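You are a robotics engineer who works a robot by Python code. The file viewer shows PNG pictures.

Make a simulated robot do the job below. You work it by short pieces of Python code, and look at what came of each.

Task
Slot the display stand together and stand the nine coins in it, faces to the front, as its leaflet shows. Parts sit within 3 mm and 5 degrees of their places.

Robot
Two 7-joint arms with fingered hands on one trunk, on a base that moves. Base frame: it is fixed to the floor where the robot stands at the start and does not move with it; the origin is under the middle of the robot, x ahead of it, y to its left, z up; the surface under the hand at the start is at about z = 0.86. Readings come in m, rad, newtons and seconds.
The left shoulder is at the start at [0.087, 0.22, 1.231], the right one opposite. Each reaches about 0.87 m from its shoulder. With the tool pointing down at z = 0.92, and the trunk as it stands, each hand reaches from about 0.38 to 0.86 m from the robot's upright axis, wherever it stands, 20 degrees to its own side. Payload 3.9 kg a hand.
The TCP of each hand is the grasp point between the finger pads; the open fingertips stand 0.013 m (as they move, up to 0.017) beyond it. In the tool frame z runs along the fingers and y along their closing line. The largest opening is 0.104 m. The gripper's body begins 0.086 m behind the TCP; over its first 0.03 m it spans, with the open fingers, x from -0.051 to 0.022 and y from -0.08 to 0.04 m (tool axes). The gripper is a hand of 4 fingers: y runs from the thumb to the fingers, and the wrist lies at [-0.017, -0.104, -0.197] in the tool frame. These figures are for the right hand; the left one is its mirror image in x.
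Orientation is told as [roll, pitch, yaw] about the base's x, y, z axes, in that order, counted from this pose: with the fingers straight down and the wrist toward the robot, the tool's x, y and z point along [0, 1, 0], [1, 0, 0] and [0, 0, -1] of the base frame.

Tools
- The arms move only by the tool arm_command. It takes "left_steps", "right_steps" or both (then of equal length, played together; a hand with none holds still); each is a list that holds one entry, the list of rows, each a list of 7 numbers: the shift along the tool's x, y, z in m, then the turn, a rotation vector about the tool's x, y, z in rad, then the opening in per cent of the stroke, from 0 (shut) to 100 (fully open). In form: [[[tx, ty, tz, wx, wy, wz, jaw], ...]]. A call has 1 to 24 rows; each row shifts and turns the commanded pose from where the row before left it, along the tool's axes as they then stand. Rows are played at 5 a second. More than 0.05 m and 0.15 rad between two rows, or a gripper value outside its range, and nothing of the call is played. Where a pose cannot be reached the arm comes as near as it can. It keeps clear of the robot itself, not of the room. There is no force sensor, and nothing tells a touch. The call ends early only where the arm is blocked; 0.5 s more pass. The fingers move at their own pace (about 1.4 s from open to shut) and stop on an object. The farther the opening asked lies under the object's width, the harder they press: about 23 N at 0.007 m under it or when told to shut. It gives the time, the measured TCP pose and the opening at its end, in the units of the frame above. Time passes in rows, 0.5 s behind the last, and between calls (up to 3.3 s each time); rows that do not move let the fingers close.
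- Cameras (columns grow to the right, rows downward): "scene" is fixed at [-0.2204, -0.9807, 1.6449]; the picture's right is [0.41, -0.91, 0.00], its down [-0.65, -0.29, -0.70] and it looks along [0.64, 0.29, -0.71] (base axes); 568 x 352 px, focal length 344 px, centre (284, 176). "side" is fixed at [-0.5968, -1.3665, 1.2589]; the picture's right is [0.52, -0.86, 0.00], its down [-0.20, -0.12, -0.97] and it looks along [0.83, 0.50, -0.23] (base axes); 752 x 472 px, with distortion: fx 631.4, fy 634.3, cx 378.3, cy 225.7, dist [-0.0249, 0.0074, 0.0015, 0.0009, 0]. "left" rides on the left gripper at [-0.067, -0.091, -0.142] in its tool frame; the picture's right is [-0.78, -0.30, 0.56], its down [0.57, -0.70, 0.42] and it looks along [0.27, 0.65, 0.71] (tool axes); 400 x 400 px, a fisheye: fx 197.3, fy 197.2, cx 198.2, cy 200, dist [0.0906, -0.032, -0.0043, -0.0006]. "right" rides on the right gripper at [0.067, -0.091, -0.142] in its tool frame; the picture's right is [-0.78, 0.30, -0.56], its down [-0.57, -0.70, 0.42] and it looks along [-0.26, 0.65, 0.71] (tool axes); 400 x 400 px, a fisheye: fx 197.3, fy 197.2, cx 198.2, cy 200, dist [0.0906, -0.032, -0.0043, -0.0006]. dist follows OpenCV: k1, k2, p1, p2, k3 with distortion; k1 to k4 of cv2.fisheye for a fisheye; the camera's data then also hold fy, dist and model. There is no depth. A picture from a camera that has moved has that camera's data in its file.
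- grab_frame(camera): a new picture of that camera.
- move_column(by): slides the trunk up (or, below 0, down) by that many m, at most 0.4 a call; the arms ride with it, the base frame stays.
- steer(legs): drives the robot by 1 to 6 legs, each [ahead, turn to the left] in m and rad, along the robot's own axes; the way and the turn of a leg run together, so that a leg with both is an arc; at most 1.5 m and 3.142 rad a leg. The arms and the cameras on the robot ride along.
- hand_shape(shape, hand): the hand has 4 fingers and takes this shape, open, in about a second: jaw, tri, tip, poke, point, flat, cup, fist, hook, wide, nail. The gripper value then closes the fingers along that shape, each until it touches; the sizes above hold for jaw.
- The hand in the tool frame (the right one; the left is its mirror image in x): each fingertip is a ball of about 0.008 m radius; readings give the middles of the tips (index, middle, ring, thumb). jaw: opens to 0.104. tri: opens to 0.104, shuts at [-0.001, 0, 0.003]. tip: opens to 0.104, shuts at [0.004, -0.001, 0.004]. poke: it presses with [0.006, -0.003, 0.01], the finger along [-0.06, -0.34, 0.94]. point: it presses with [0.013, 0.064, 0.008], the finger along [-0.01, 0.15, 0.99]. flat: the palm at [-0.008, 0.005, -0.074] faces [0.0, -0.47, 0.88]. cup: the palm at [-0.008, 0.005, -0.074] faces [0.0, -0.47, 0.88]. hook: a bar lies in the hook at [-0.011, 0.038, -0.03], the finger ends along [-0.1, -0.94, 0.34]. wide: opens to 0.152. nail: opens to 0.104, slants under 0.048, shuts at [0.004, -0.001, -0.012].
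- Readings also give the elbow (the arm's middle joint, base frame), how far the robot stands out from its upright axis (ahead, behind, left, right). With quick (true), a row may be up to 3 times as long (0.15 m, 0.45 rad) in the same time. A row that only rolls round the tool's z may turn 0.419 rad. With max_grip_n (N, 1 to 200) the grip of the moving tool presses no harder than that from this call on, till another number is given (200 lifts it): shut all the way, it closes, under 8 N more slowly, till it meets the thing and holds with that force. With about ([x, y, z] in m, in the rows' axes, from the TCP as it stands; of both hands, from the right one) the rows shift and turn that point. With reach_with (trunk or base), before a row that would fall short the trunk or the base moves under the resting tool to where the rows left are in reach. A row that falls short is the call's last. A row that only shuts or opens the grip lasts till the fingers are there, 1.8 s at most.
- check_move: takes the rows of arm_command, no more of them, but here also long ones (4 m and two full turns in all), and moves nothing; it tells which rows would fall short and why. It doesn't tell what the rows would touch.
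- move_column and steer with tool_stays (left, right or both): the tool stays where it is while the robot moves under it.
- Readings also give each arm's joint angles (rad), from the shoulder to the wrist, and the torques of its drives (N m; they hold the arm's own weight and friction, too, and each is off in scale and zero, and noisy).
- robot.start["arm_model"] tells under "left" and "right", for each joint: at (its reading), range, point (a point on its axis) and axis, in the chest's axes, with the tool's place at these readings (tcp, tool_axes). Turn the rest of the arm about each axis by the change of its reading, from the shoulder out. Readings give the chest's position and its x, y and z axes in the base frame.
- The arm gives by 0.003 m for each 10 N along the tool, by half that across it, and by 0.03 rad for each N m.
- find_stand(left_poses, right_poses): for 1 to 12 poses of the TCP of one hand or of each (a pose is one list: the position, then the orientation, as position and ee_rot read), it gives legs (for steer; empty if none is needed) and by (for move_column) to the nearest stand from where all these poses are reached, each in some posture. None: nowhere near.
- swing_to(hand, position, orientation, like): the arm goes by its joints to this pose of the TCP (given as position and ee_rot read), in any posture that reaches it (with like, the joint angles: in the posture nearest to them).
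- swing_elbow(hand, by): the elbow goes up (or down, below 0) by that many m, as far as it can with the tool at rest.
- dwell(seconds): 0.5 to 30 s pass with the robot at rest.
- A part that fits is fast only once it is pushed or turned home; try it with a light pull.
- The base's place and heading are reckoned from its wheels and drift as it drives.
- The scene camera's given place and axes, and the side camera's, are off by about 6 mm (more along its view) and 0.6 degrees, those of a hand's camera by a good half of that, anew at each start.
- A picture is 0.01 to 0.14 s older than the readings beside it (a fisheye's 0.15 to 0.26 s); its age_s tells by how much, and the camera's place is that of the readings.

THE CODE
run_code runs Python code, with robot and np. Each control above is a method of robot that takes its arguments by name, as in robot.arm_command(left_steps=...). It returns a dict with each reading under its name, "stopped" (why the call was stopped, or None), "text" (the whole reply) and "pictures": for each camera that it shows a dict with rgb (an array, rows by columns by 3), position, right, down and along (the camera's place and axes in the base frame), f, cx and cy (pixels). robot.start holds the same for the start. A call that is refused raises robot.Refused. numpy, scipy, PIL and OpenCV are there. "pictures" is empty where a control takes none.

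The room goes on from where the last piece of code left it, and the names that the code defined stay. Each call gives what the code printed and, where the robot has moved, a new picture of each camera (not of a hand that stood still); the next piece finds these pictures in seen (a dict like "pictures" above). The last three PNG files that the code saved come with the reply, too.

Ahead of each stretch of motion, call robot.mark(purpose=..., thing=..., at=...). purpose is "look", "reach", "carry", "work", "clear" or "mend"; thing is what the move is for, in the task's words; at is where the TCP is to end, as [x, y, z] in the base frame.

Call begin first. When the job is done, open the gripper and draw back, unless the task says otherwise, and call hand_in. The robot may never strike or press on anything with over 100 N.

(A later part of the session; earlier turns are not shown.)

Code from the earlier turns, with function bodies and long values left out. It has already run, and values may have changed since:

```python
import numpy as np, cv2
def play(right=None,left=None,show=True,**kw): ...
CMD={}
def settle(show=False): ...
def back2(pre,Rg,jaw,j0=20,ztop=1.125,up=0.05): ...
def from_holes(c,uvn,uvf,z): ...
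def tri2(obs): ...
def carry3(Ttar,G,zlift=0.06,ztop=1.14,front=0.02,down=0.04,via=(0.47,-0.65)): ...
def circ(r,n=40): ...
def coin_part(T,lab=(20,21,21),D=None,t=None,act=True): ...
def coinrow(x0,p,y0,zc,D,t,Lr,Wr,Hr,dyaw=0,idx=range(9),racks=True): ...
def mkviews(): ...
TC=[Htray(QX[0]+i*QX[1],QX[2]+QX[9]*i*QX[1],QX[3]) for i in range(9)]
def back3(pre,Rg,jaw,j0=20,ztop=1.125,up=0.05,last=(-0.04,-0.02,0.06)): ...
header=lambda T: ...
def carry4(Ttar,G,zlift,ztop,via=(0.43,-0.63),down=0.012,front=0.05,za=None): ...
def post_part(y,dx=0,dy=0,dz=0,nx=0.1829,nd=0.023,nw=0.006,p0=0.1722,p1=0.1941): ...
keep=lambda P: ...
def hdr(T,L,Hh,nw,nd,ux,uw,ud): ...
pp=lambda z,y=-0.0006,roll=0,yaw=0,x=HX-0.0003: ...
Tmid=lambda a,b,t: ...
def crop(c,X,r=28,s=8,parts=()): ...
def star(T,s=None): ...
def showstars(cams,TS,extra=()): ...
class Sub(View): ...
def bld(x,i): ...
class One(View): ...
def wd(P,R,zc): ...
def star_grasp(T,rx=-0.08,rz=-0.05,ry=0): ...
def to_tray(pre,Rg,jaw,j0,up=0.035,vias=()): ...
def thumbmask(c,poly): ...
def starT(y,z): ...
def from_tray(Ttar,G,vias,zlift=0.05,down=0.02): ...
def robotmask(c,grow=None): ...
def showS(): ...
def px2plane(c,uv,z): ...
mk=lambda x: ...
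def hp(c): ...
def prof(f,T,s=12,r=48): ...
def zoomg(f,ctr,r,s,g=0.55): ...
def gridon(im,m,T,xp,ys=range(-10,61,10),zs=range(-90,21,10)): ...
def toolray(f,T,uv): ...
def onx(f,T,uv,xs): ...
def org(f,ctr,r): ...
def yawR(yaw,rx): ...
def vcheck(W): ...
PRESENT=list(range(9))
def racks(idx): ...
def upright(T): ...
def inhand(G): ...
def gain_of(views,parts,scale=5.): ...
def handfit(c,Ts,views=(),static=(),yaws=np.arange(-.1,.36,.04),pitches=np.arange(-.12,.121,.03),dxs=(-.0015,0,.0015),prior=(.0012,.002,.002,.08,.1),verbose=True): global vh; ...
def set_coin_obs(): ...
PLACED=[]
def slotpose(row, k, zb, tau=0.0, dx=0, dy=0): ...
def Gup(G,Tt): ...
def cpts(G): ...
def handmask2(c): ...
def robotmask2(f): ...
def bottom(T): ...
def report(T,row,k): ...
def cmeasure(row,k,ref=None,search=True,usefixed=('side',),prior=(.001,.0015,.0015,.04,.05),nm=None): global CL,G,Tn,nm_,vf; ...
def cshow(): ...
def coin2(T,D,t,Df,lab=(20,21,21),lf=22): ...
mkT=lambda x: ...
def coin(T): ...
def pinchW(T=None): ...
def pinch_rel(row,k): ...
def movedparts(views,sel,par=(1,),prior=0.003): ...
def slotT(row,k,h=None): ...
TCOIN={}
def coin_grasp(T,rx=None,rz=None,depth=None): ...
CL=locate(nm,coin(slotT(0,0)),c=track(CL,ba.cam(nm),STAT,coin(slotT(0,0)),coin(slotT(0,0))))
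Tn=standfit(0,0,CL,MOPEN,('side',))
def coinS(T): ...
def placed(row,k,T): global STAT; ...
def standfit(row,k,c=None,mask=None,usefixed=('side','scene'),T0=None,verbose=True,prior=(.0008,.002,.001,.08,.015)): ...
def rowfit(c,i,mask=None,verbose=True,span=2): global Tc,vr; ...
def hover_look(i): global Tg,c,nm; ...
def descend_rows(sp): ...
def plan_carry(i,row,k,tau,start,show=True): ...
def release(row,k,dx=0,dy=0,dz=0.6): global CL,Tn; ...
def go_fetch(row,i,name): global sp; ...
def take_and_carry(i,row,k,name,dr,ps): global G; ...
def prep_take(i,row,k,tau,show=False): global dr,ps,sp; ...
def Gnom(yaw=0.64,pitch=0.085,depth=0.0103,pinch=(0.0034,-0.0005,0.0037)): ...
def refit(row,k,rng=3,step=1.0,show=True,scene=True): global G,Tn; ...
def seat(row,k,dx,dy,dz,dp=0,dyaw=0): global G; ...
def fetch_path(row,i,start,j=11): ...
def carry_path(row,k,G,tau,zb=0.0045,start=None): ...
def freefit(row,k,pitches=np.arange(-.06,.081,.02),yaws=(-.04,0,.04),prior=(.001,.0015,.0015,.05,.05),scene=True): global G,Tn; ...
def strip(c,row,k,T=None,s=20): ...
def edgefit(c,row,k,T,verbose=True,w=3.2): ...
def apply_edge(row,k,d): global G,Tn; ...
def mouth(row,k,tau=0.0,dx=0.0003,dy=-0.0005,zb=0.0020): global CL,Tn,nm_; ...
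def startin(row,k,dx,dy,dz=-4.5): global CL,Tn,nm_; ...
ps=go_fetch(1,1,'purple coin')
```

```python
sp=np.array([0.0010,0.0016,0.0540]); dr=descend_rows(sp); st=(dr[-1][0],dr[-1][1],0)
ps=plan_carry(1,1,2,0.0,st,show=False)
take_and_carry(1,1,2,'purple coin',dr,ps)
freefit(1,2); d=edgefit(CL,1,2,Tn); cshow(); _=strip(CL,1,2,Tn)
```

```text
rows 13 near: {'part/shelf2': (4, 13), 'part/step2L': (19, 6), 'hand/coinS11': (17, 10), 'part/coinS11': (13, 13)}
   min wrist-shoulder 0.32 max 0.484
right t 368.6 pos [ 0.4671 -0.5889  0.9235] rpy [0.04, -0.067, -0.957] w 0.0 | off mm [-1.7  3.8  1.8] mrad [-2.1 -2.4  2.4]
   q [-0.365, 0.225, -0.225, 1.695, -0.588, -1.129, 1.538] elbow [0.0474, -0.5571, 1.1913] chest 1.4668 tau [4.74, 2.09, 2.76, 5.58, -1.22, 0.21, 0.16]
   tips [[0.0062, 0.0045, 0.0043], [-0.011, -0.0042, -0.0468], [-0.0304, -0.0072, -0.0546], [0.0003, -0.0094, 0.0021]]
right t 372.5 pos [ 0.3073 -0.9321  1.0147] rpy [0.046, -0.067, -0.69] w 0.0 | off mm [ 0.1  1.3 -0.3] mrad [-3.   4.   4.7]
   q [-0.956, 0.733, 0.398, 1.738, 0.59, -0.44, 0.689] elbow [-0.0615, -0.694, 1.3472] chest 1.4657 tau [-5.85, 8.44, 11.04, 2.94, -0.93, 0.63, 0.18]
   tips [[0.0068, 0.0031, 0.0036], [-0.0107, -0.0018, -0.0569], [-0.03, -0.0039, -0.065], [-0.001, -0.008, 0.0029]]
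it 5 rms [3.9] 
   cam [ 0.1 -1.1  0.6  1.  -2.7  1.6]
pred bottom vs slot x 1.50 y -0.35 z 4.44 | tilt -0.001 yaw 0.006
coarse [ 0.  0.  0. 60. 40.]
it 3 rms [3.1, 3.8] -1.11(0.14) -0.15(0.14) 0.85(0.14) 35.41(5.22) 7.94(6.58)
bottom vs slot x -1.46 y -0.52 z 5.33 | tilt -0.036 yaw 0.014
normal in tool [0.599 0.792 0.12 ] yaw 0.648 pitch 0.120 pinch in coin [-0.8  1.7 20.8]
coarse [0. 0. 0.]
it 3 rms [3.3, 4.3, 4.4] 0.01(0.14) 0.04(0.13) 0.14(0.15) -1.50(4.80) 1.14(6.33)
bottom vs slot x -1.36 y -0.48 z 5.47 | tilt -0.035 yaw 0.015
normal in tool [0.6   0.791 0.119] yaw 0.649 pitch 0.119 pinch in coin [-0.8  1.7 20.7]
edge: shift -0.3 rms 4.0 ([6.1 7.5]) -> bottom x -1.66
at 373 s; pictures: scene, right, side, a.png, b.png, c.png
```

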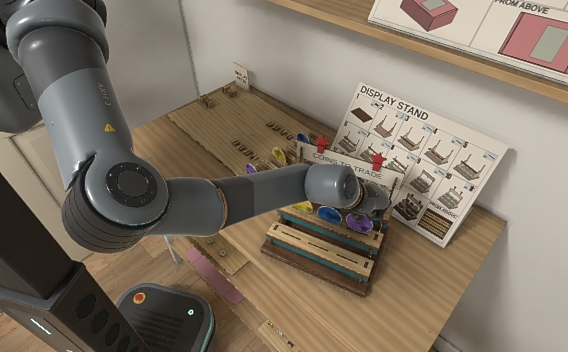

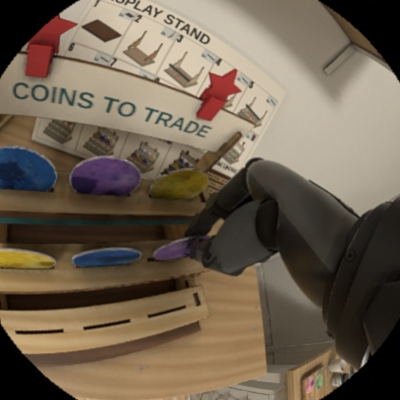

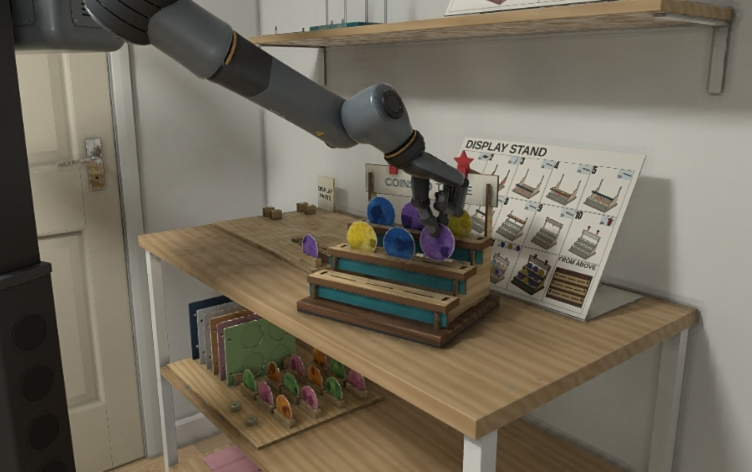

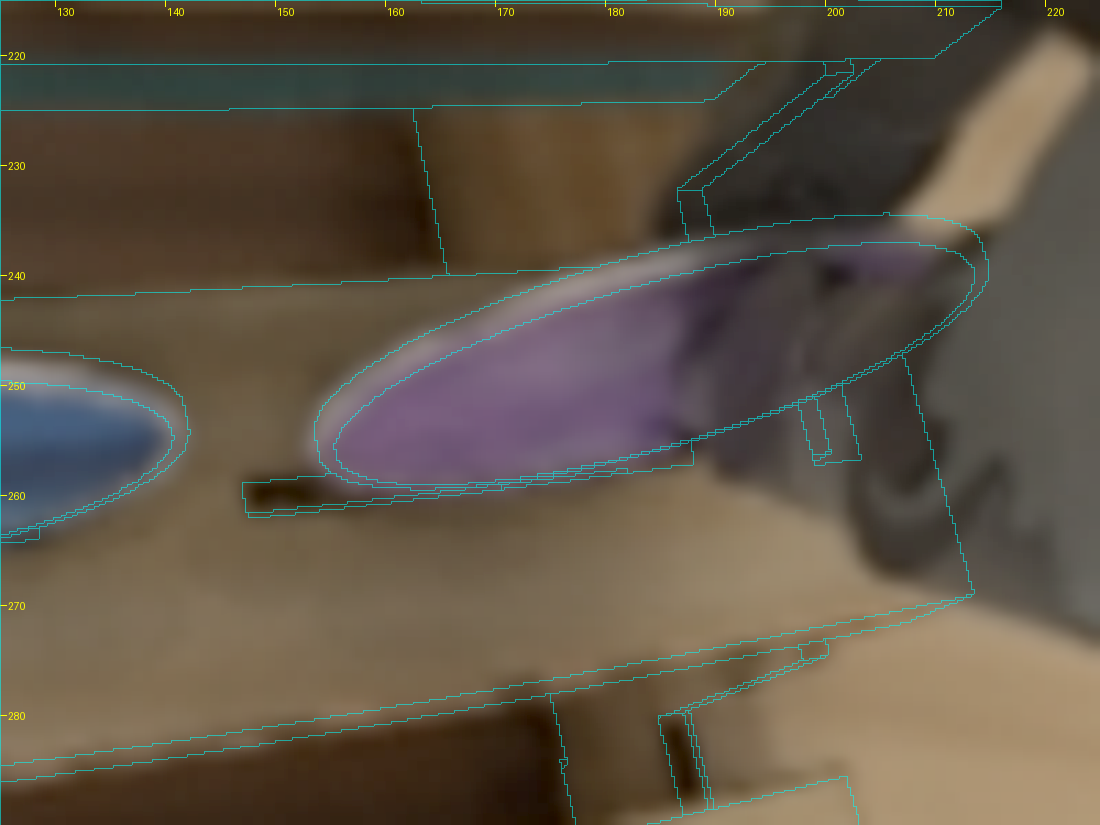

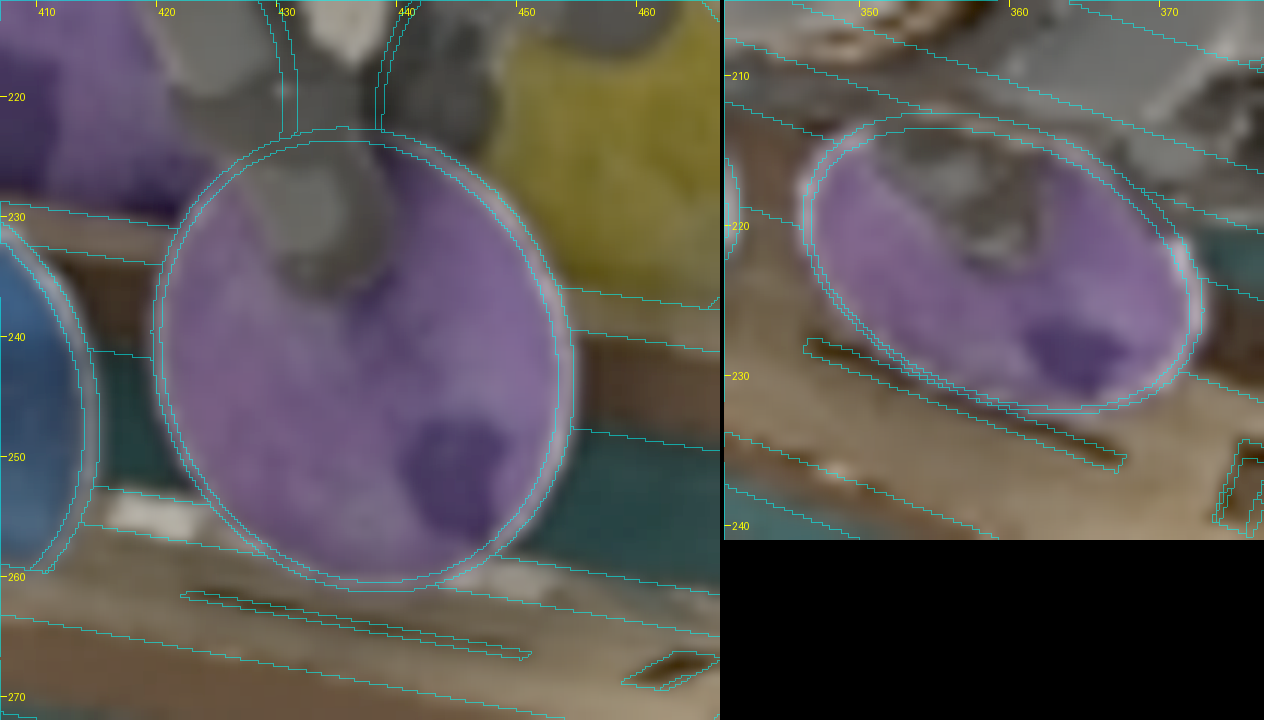

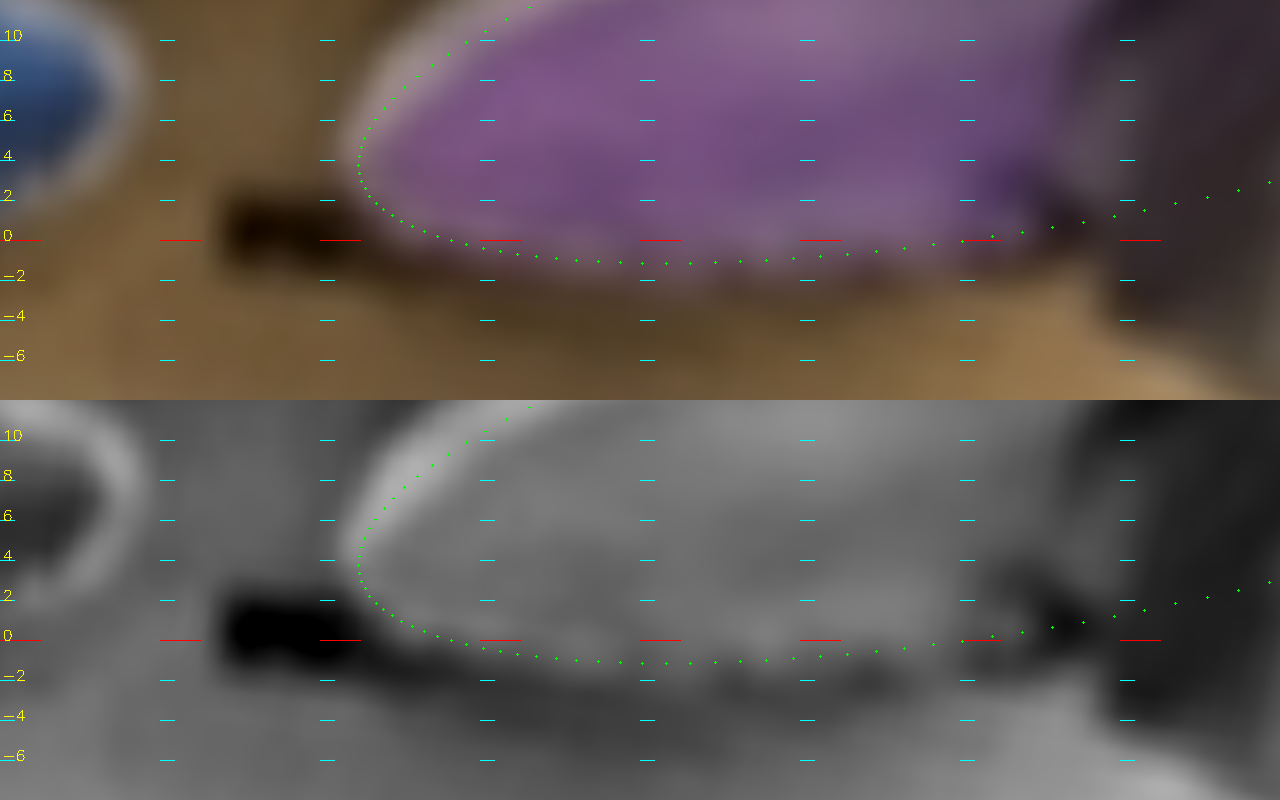

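```python
apply_edge(1,2,d)
d=mouth(1,2,dx=0.0004,dy=-0.0002)
```

```text
bottom vs slot x -1.66 y -0.49 z 5.48 | tilt -0.040 yaw 0.015
right t 373.6 pos [ 0.305  -0.9304  1.0123] rpy [0.077, -0.1, -0.71] w 0.0 | off mm [-2.   2.7  0.8] mrad [ 1.1 -0.9  2.2]
   q [-0.946, 0.689, 0.403, 1.73, 0.571, -0.401, 0.691] elbow [-0.066, -0.6845, 1.3383] chest 1.4657 tau [-7.04, 8.37, 11.07, 3.05, -0.91, 0.74, 0.14]
   tips [[0.0068, 0.0031, 0.0036], [-0.0107, -0.0018, -0.0569], [-0.03, -0.0039, -0.065], [-0.001, -0.008, 0.0029]]
track n 73997 corr 0.92 [-0.24 -0.43  0.57  0.03 -1.72  2.33] +- [0.01 0.01 0.01 0.06 0.09 0.06]
it 3 rms [3.6] 
   cam [-0.  -0.2  0.1 -3.3  2.1 -0.1]
bottom vs slot x -0.46 y -0.11 z 1.76 | tilt -0.000 yaw -0.006
edge: shift 0.0 rms 4.8 ([7.2 7.2]) -> bottom x -0.46
at 374 s; pictures: scene, right, side, a.png, b.png, c.png
```

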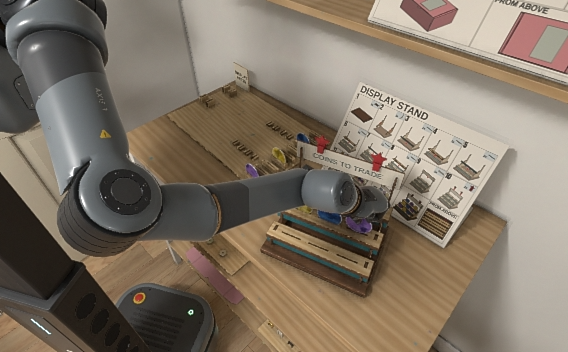

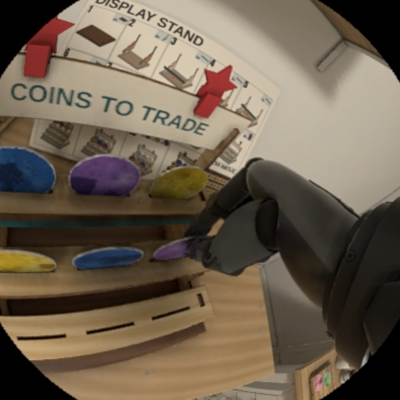

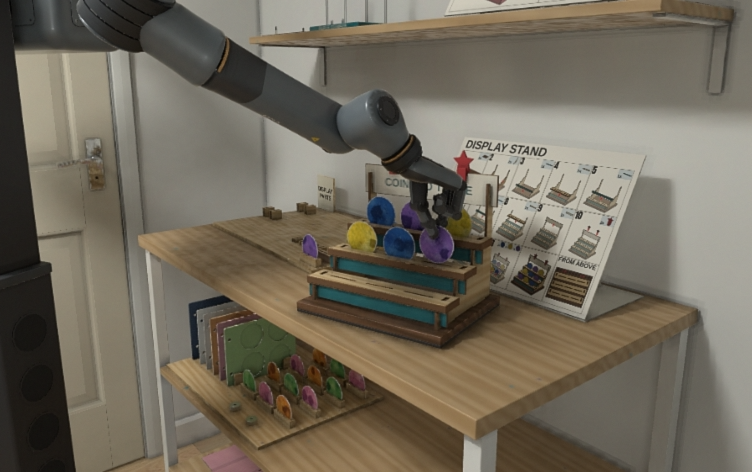

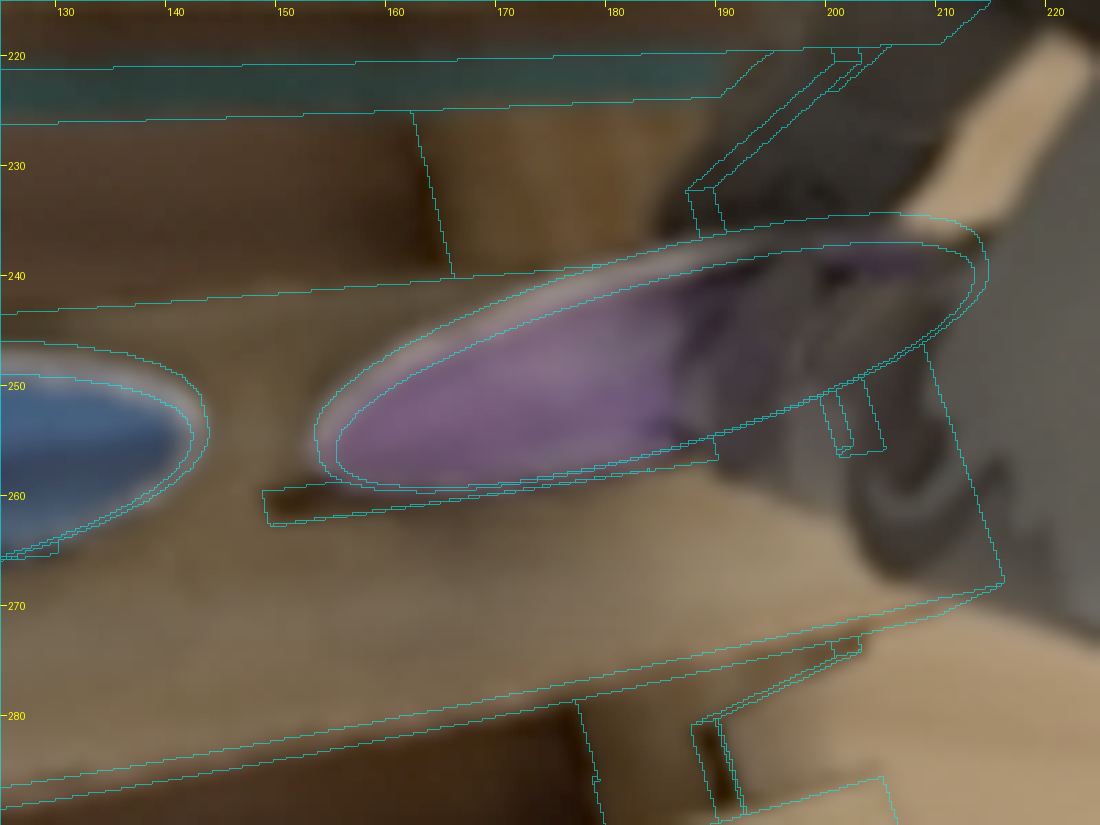

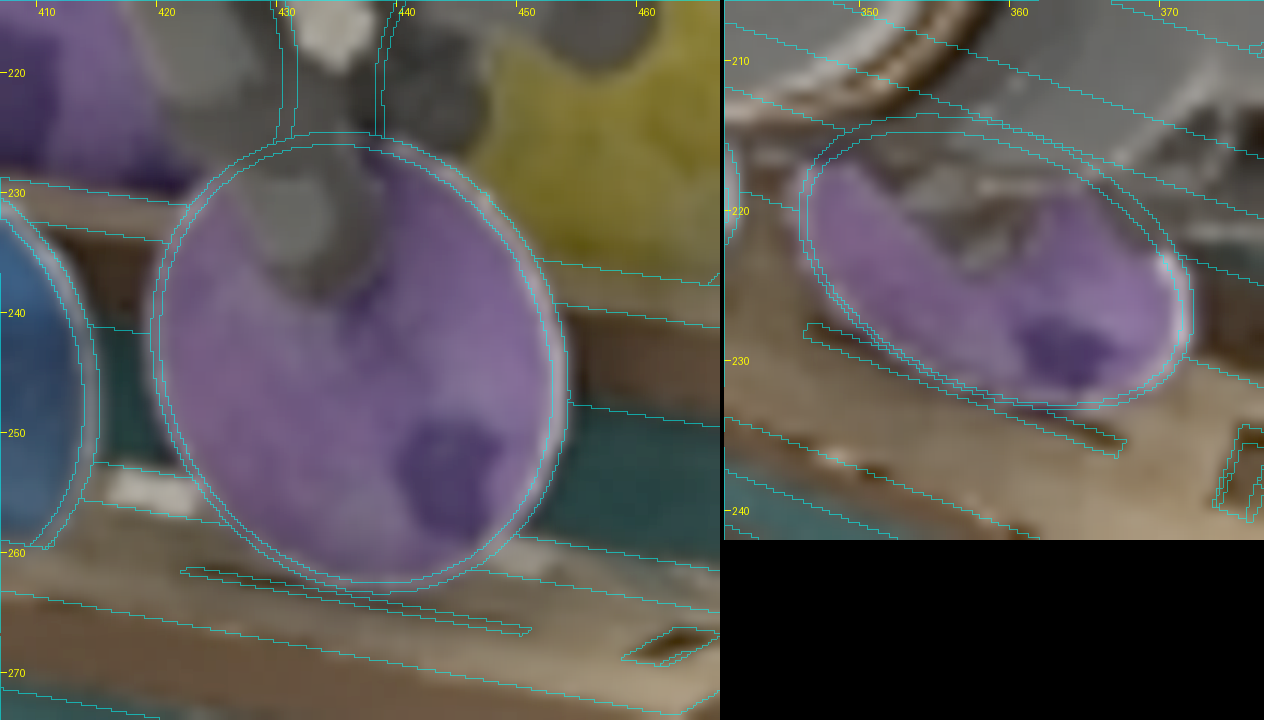

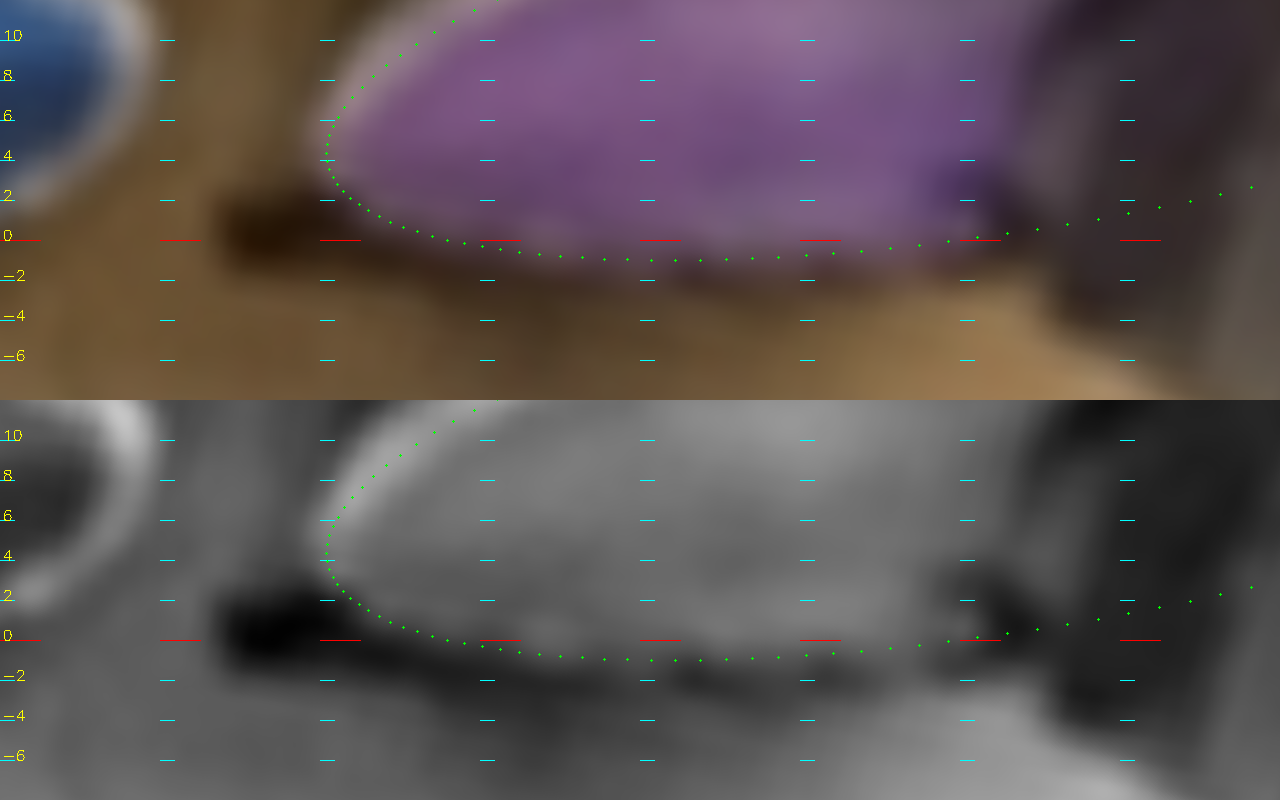

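```python
import inspect
startin(1,2,0.7,-0.3)
```

```text
right t 375.0 pos [ 0.3061 -0.9308  1.0063] rpy [0.077, -0.097, -0.711] w 0.0 | off mm [-1.6  2.7  1. ] mrad [3.1 1.3 1.2]
   q [-0.932, 0.684, 0.394, 1.714, 0.564, -0.398, 0.686] elbow [-0.0644, -0.6841, 1.3346] chest 1.4655 tau [-5.86, 8.6, 10.61, 2.81, -0.88, 0.72, 0.14]
   tips [[0.0068, 0.0031, 0.0036], [-0.0107, -0.0018, -0.0569], [-0.03, -0.0039, -0.065], [-0.0008, -0.0087, 0.0023]]
dtau [0.51 0.36 0.18 0.11 0.04 0.04 0.01]
track n 74212 corr 0.96 [-0.2  -2.39  1.49 -3.58 -0.81  0.57] +- [0.01 0.01 0.01 0.06 0.09 0.06]
it 1 rms [3.7] 
   cam [ 0.1 -0.   0.  -0.3 -0.2 -0.3]
pred bottom vs slot x 0.26 y 0.39 z -3.99 | tilt -0.001 yaw -0.005
coarse [0. 0. 0. 0. 0.]
it 4 rms [3.2, 3.7] -0.03(0.12) 0.65(0.14) 0.33(0.17) -9.09(4.60) -11.92(5.41)
bottom vs slot x 0.71 y 1.04 z -3.66 | tilt 0.008 yaw -0.017
normal in tool [0.591 0.798 0.115] yaw 0.637 pitch 0.115 pinch in coin [-1.   1.2 20.6]
at 376 s; pictures: scene, right, side, a.png, b.png
```

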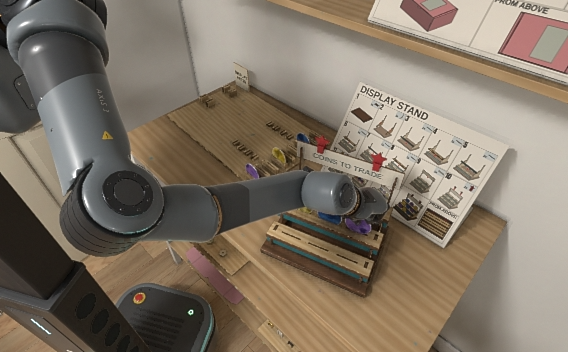

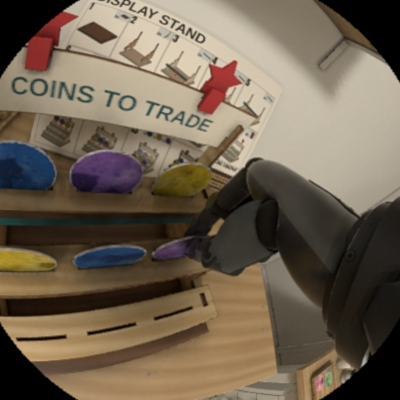

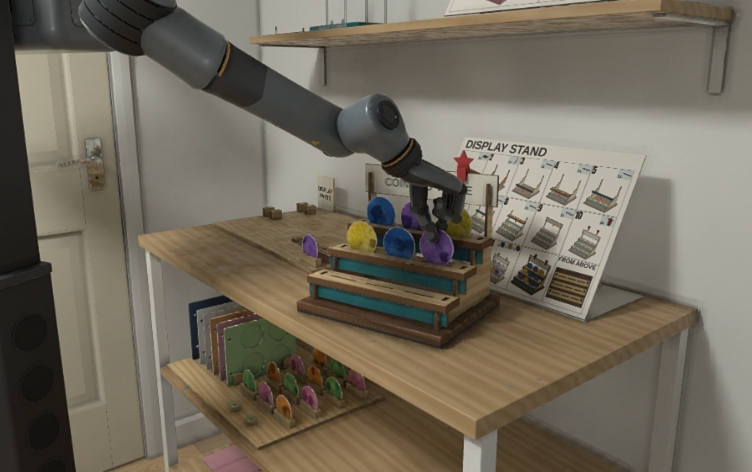

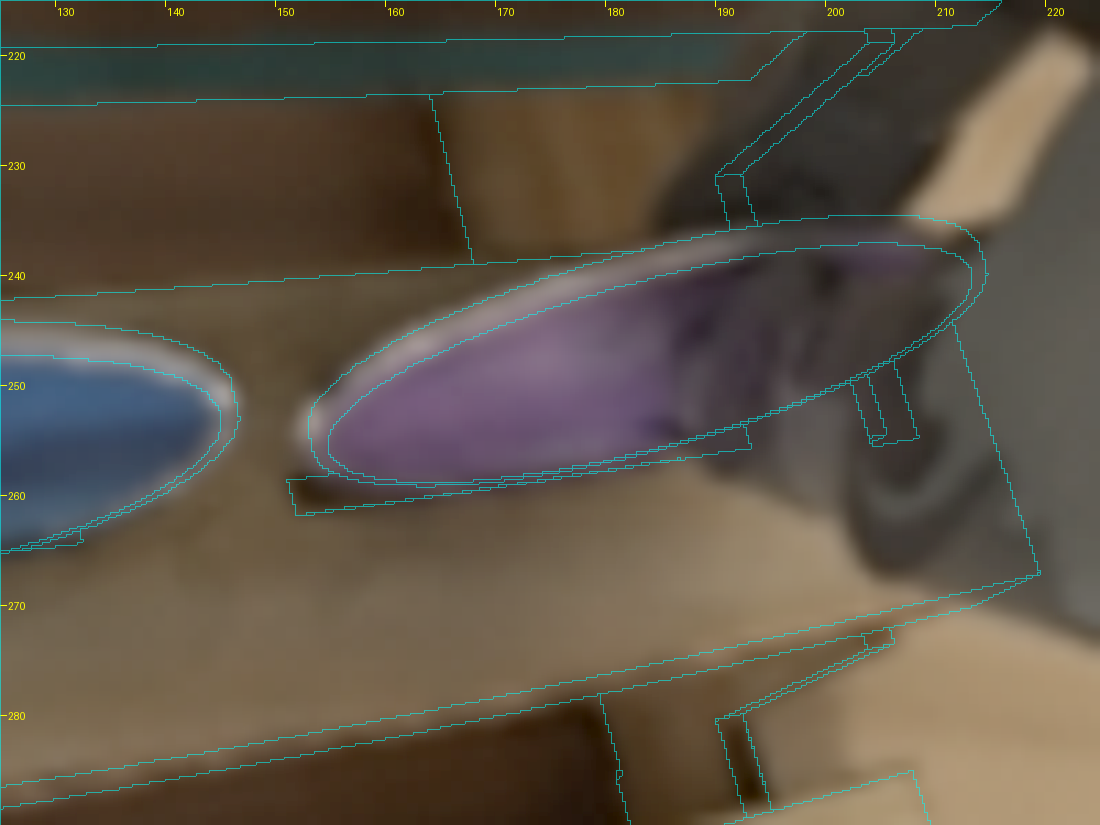

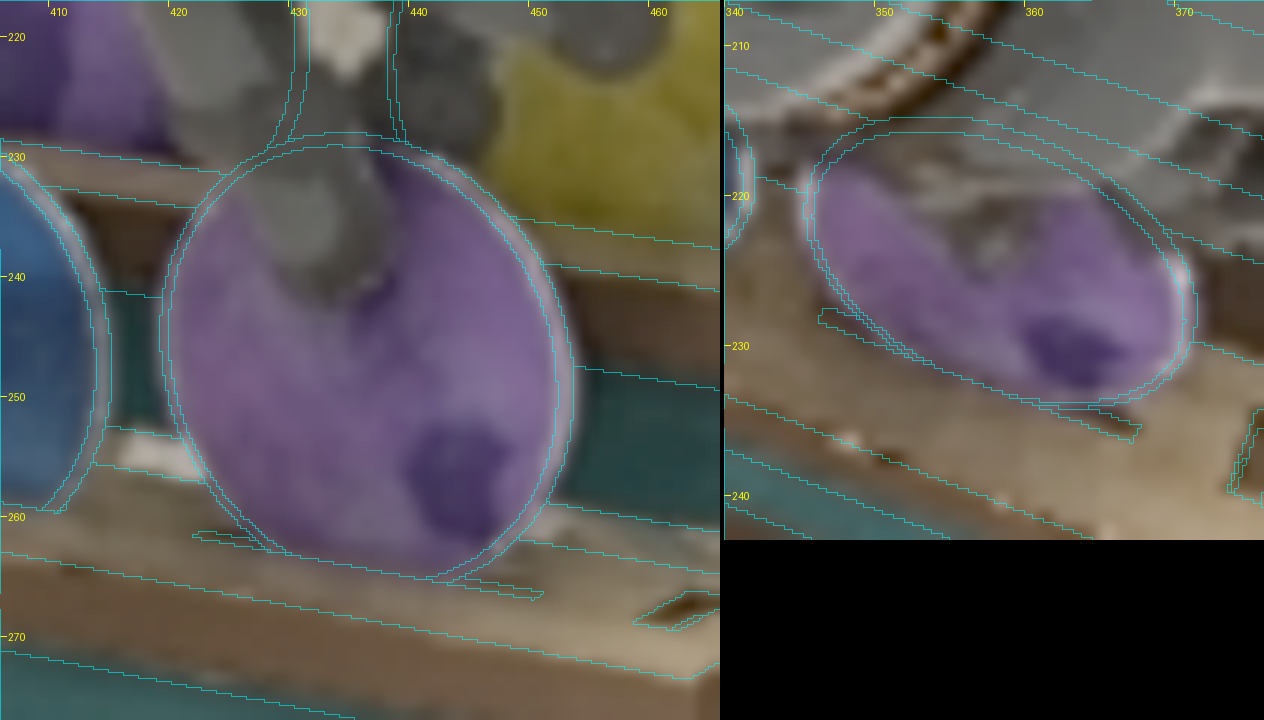

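```python
seat(1,2,-0.5,-0.7,-8.4)
```

```text
right t 376.4 pos [ 0.307  -0.9311  0.9978] rpy [0.077, -0.101, -0.71] w 0.0 | off mm [-0.2  3.1  0.9] mrad [ 0.5 -1.7  2.2]
   q [-0.915, 0.681, 0.382, 1.689, 0.562, -0.384, 0.677] elbow [-0.0586, -0.6835, 1.3314] chest 1.4655 tau [-6.9, 8.15, 9.55, 2.86, -0.8, 0.5, 0.14]
   tips [[0.0068, 0.0031, 0.0036], [-0.0107, -0.0018, -0.0569], [-0.03, -0.0039, -0.065], [-0.0008, -0.0087, 0.0023]]
track n 74238 corr 0.94 [ 0.55 -0.46  1.72 -1.86 -1.03 -0.08] +- [0.01 0.01 0.01 0.06 0.09 0.06]
it 1 rms [3.6] 
   cam [ 0.   0.   0.   0.  -0.1 -0. ]
pred bottom vs slot x -0.29 y 0.27 z -11.07 | tilt -0.002 yaw -0.017
coarse [0. 0. 0. 0. 0.]
it 5 rms [3.2, 3.8] 0.31(0.14) -0.22(0.15) 0.21(0.20) -28.87(5.26) 24.07(6.31)
bottom vs slot x 1.52 y 0.04 z -10.83 | tilt 0.027 yaw 0.007
normal in tool [0.611 0.785 0.096] yaw 0.661 pitch 0.096 pinch in coin [-1.3  1.5 20.4]
at 377 s; pictures: scene, right, side, a.png, b.png
```

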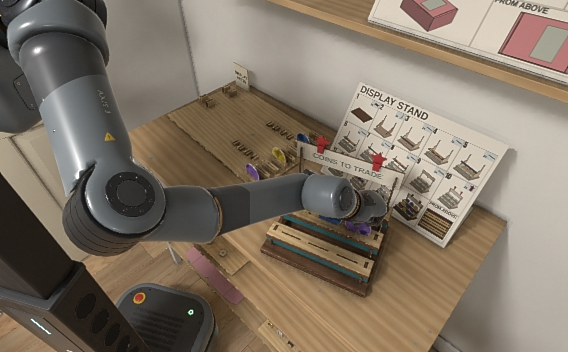

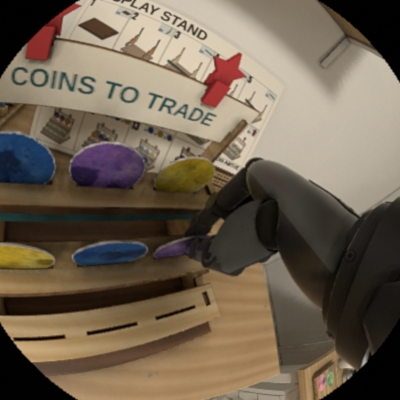

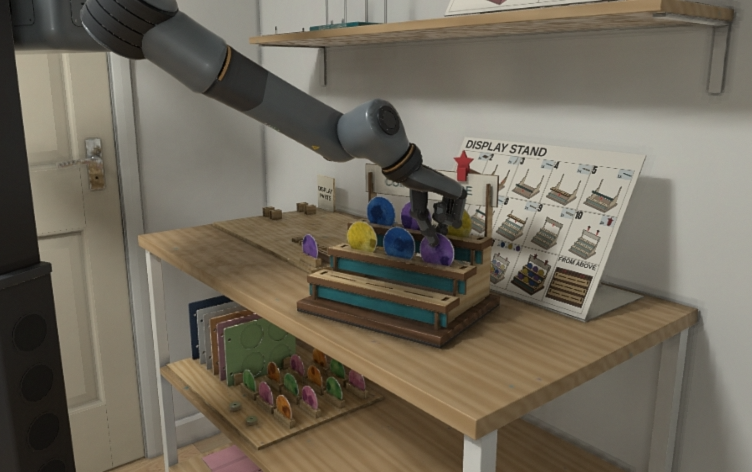

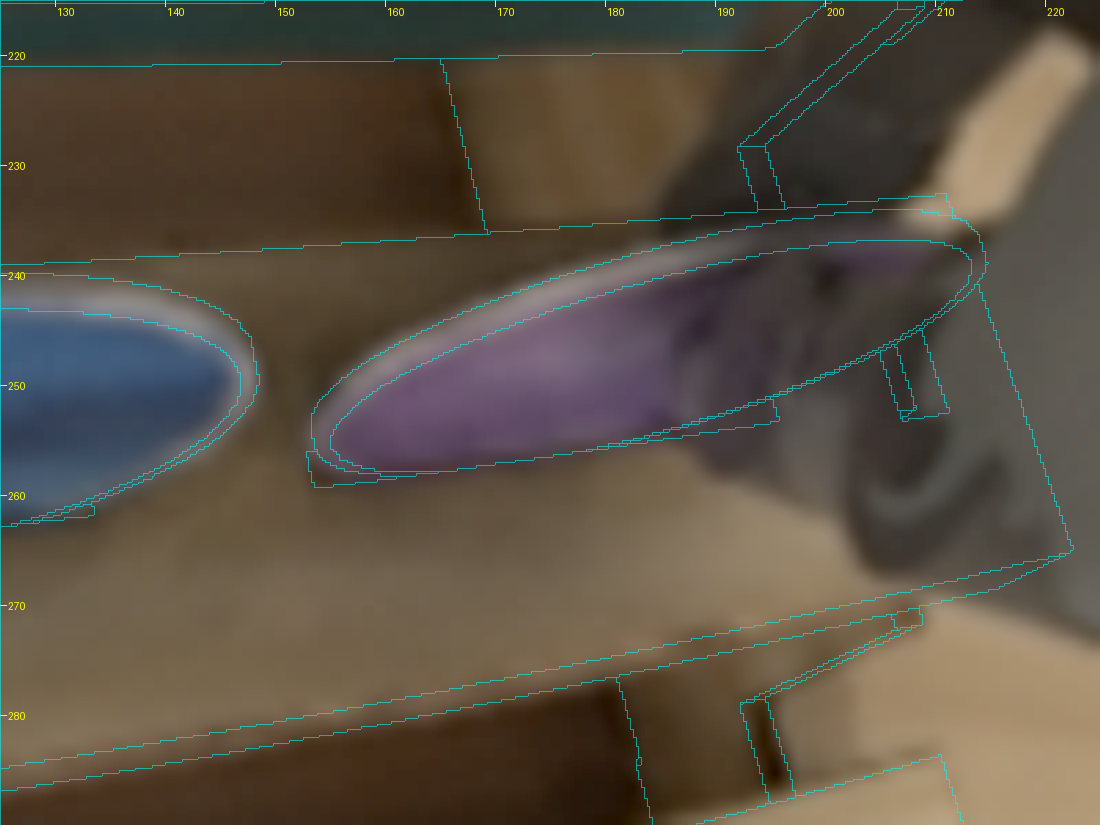

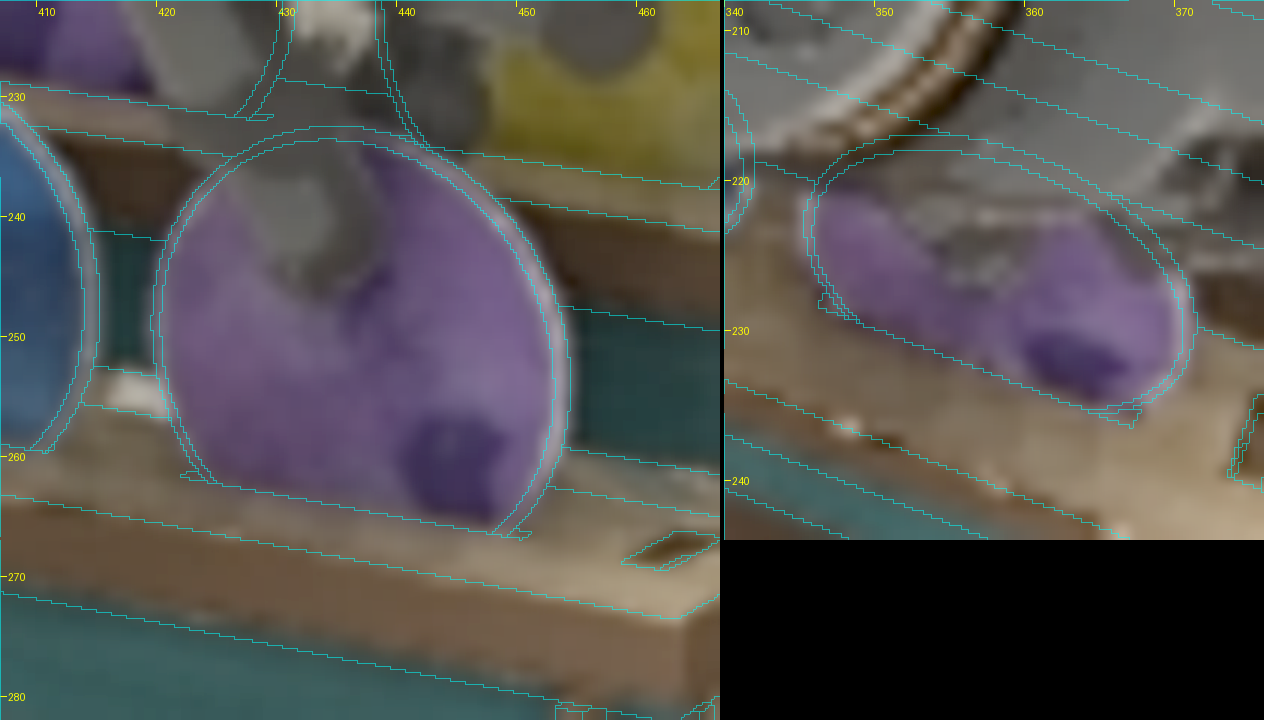

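```python
robot.mark(purpose='clear',thing='purple coin',at=list(map(float,CMD['right'][0])))
release(1,2,dz=0)
```

```text
right t 378.7 pos [ 0.3061 -0.9311  0.9977] rpy [0.076, -0.098, -0.709] w 0.0111 | off mm [-1.1  3.1  0.8] mrad [1.7 1.2 3.1]
   q [-0.913, 0.679, 0.382, 1.688, 0.56, -0.384, 0.677] elbow [-0.0586, -0.6835, 1.3314] chest 1.4655 tau [-6.26, 9.43, 10.57, 2.9, -0.82, 0.68, 0.16]
   tips [[0.0081, 0.0129, 0.0039], [-0.0108, -0.0025, -0.0474], [-0.0297, -0.0071, -0.0546], [0.0007, -0.014, 0.0023]]
track n 75949 corr 0.98 [ 0.43 -1.81  1.64 -2.78 -1.56  0.85] +- [0.01 0.01 0.01 0.05 0.08 0.05]
it 1 rms [3.6] 
   cam [ 0.   0.   0.   0.3 -0.3  0.1]
it 4 rms [3.2, 3.8] 1.26(0.28) 0.53(0.14) 0.96(0.20) -21.92(5.63) 4.24(5.60)
coin 1 2 centre off mm [0.7  0.53 0.96] bottom vs slot x 1.39 y 0.53 z -11.03 | tilt 0.022 yaw 0.004
at 379 s; pictures: scene, right, side, a.png, b.png
```

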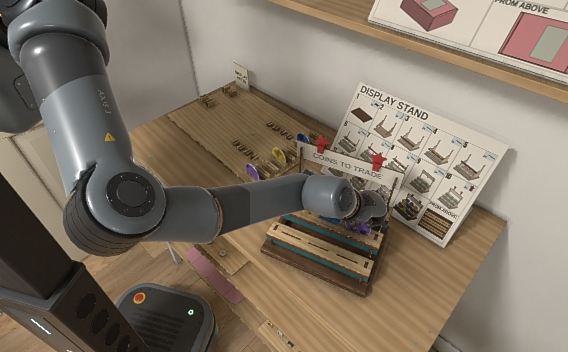

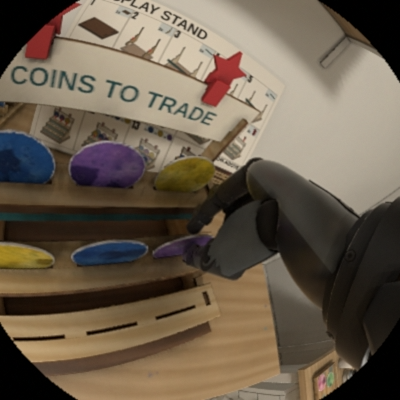

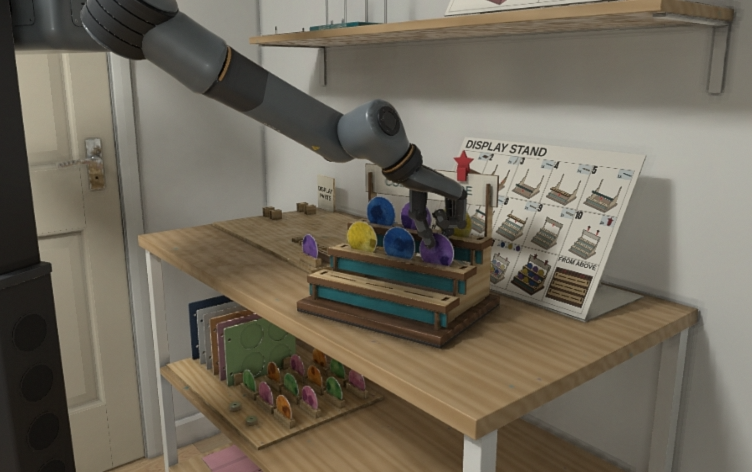

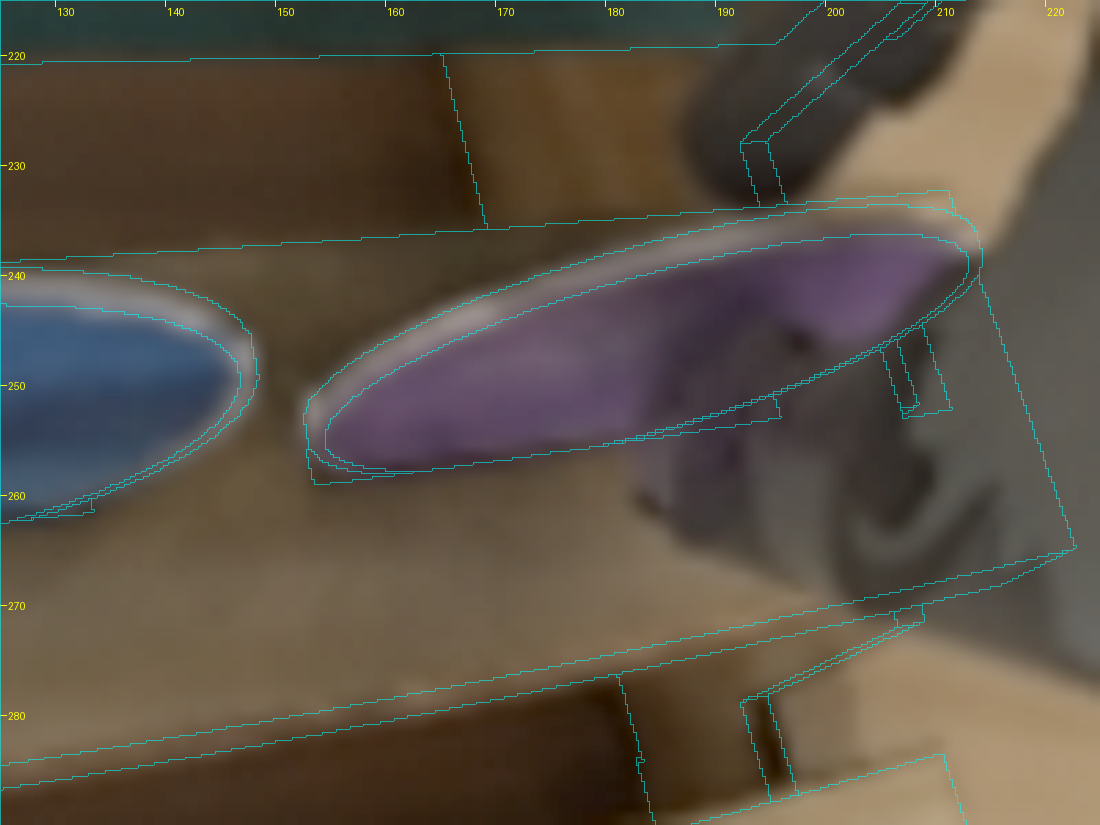

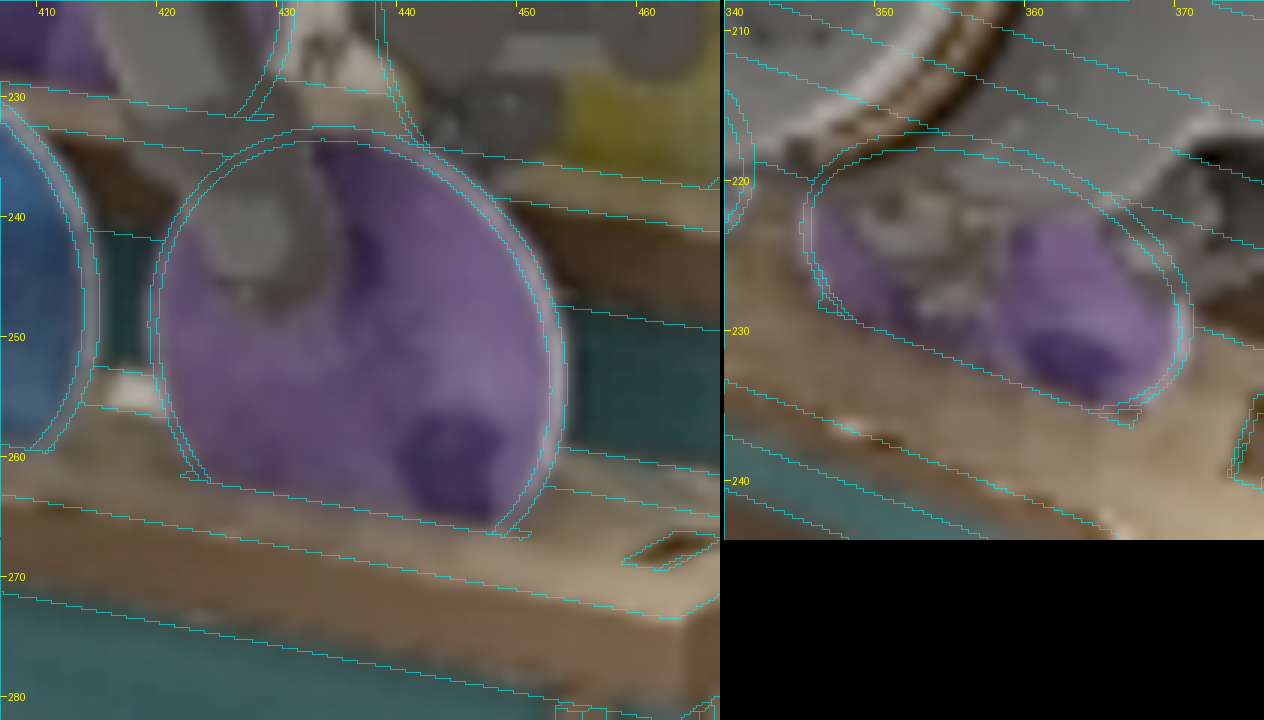

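```python
placed(1,2,Tn)
print(PLACED,PRESENT)
ps=go_fetch(1,0,'purple coin')
for p in ps: print(np.round(p[0],3),p[2])
```

```text
[(0, 0), (0, 1), (0, 2), (1, 0), (1, 1), (1, 2)] [0, 3, 6]
rows 11 near: {'hand/coinS11': (13, 1), 'hand/coinS12': (12, 1), 'hand/coinS10': (14, 4), 'hand/coin0': (10, 11), 'hand/coin0b': (19, 11)}
   min wrist-shoulder 0.327 max 0.456
13 every row is in reach
right fingertips at the last pose, as 
[ 0.307 -0.934  1.016] 11.0
[ 0.306 -0.921  1.031] 11.0
[ 0.304 -0.885  1.031] 11.0
[ 0.302 -0.841  1.032] 11.0
[ 0.301 -0.797  1.032] 11.0
[ 0.3   -0.752  1.03 ] 11.0
[ 0.303 -0.708  1.023] 11.0
[ 0.322 -0.67   1.011] 11.0
[ 0.352 -0.64   0.998] 11.0
[ 0.383 -0.611  0.985] 11.0
[ 0.409 -0.587  0.973] 11.0
[ 0.427 -0.574  0.964] 11.0
[ 0.436 -0.577  0.954] 11.0
at 379 s; pictures: scene, side
```

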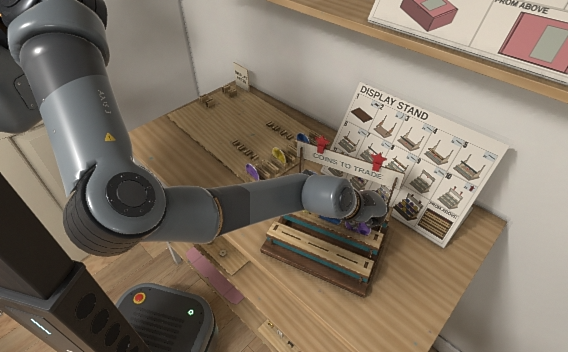

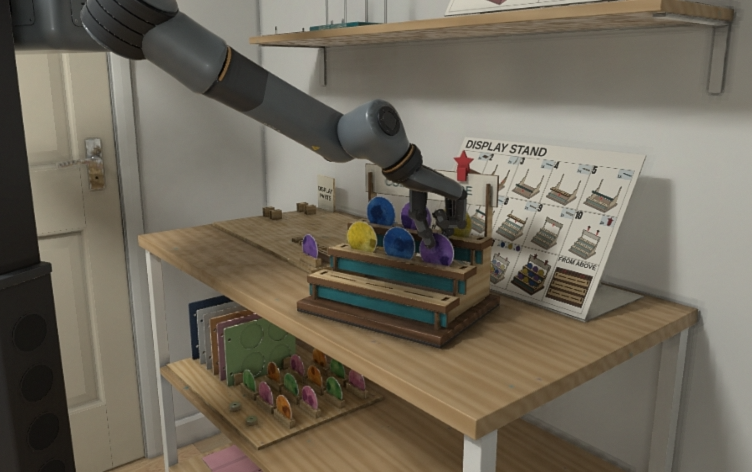

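```python
robot.mark(purpose='reach',thing='purple coin',at=list(map(float,coin_grasp(TC[0])[0])))
r=play(right=ps); settle()
prep_take(0,2,0,0.0,show=True)
```

```text
right t 382.4 pos [ 0.434  -0.5728  0.9549] rpy [0.041, -0.062, -0.958] w 0.0111 | off mm [-2.3  4.1  0.4] mrad [ 2.6 -0.3  1.4]
   q [-0.485, 0.183, -0.25, 1.876, -0.634, -1.189, 1.489] elbow [0.009, -0.5464, 1.1986] chest 1.4653 tau [1.9, 0.69, 1.95, 6.24, -1.36, 0.29, 0.13]
   tips [[0.0081, 0.0129, 0.0039], [-0.0108, -0.0035, -0.0459], [-0.0299, -0.007, -0.0531], [0.0007, -0.014, 0.0023]]
coarse [-3.  0.  0.]
it 5 rms [2.8] 0.40(0.15) -1.39(0.25) -0.72(0.35) 5.16(2.41) -0.40(0.37) -4.02(6.43)
pinch in coin: seen [-0.1  1.7 53.8] cmd [ 5.2 -0.2 53.4]  want z 21.2
[ 0.436 -0.579  0.937] [ 0.04 -0.06 -0.96] 0.415
[ 0.436 -0.579  0.952] [ 0.04 -0.06 -0.96] 0.402
[ 0.436 -0.579  0.973] [ 0.04 -0.06 -0.96] 0.385
[ 0.423 -0.586  0.997] [ 0.04 -0.06 -0.93] 0.357
[ 0.387 -0.606  0.997] [ 0.04 -0.06 -0.83] 0.336
[ 0.349 -0.627  0.997] [ 0.04 -0.07 -0.74] 0.324
[ 0.312 -0.648  0.997] [ 0.05 -0.07 -0.65] 0.32
[ 0.275 -0.669  0.996] [ 0.05 -0.07 -0.55] 0.326
[ 0.249 -0.702  0.995] [ 0.05 -0.07 -0.52] 0.342
[ 0.246 -0.737  0.994] [ 0.05 -0.07 -0.57] 0.36
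[ 0.248 -0.761  0.991] [ 0.05 -0.07 -0.62] 0.374
[ 0.252 -0.774  0.985] [ 0.05 -0.07 -0.66] 0.383
[ 0.255 -0.782  0.98 ] [ 0.05 -0.07 -0.7 ] 0.391
rows 10 near: {'part/shelf1': (4, 10)}
   min wrist-shoulder 0.32 max 0.39
13 every row is in reach
right fingertips at the last pose, as now bent (base frame): [[0.269, -0.781,
at 383 s; pictures: scene, right, side, a.png
```

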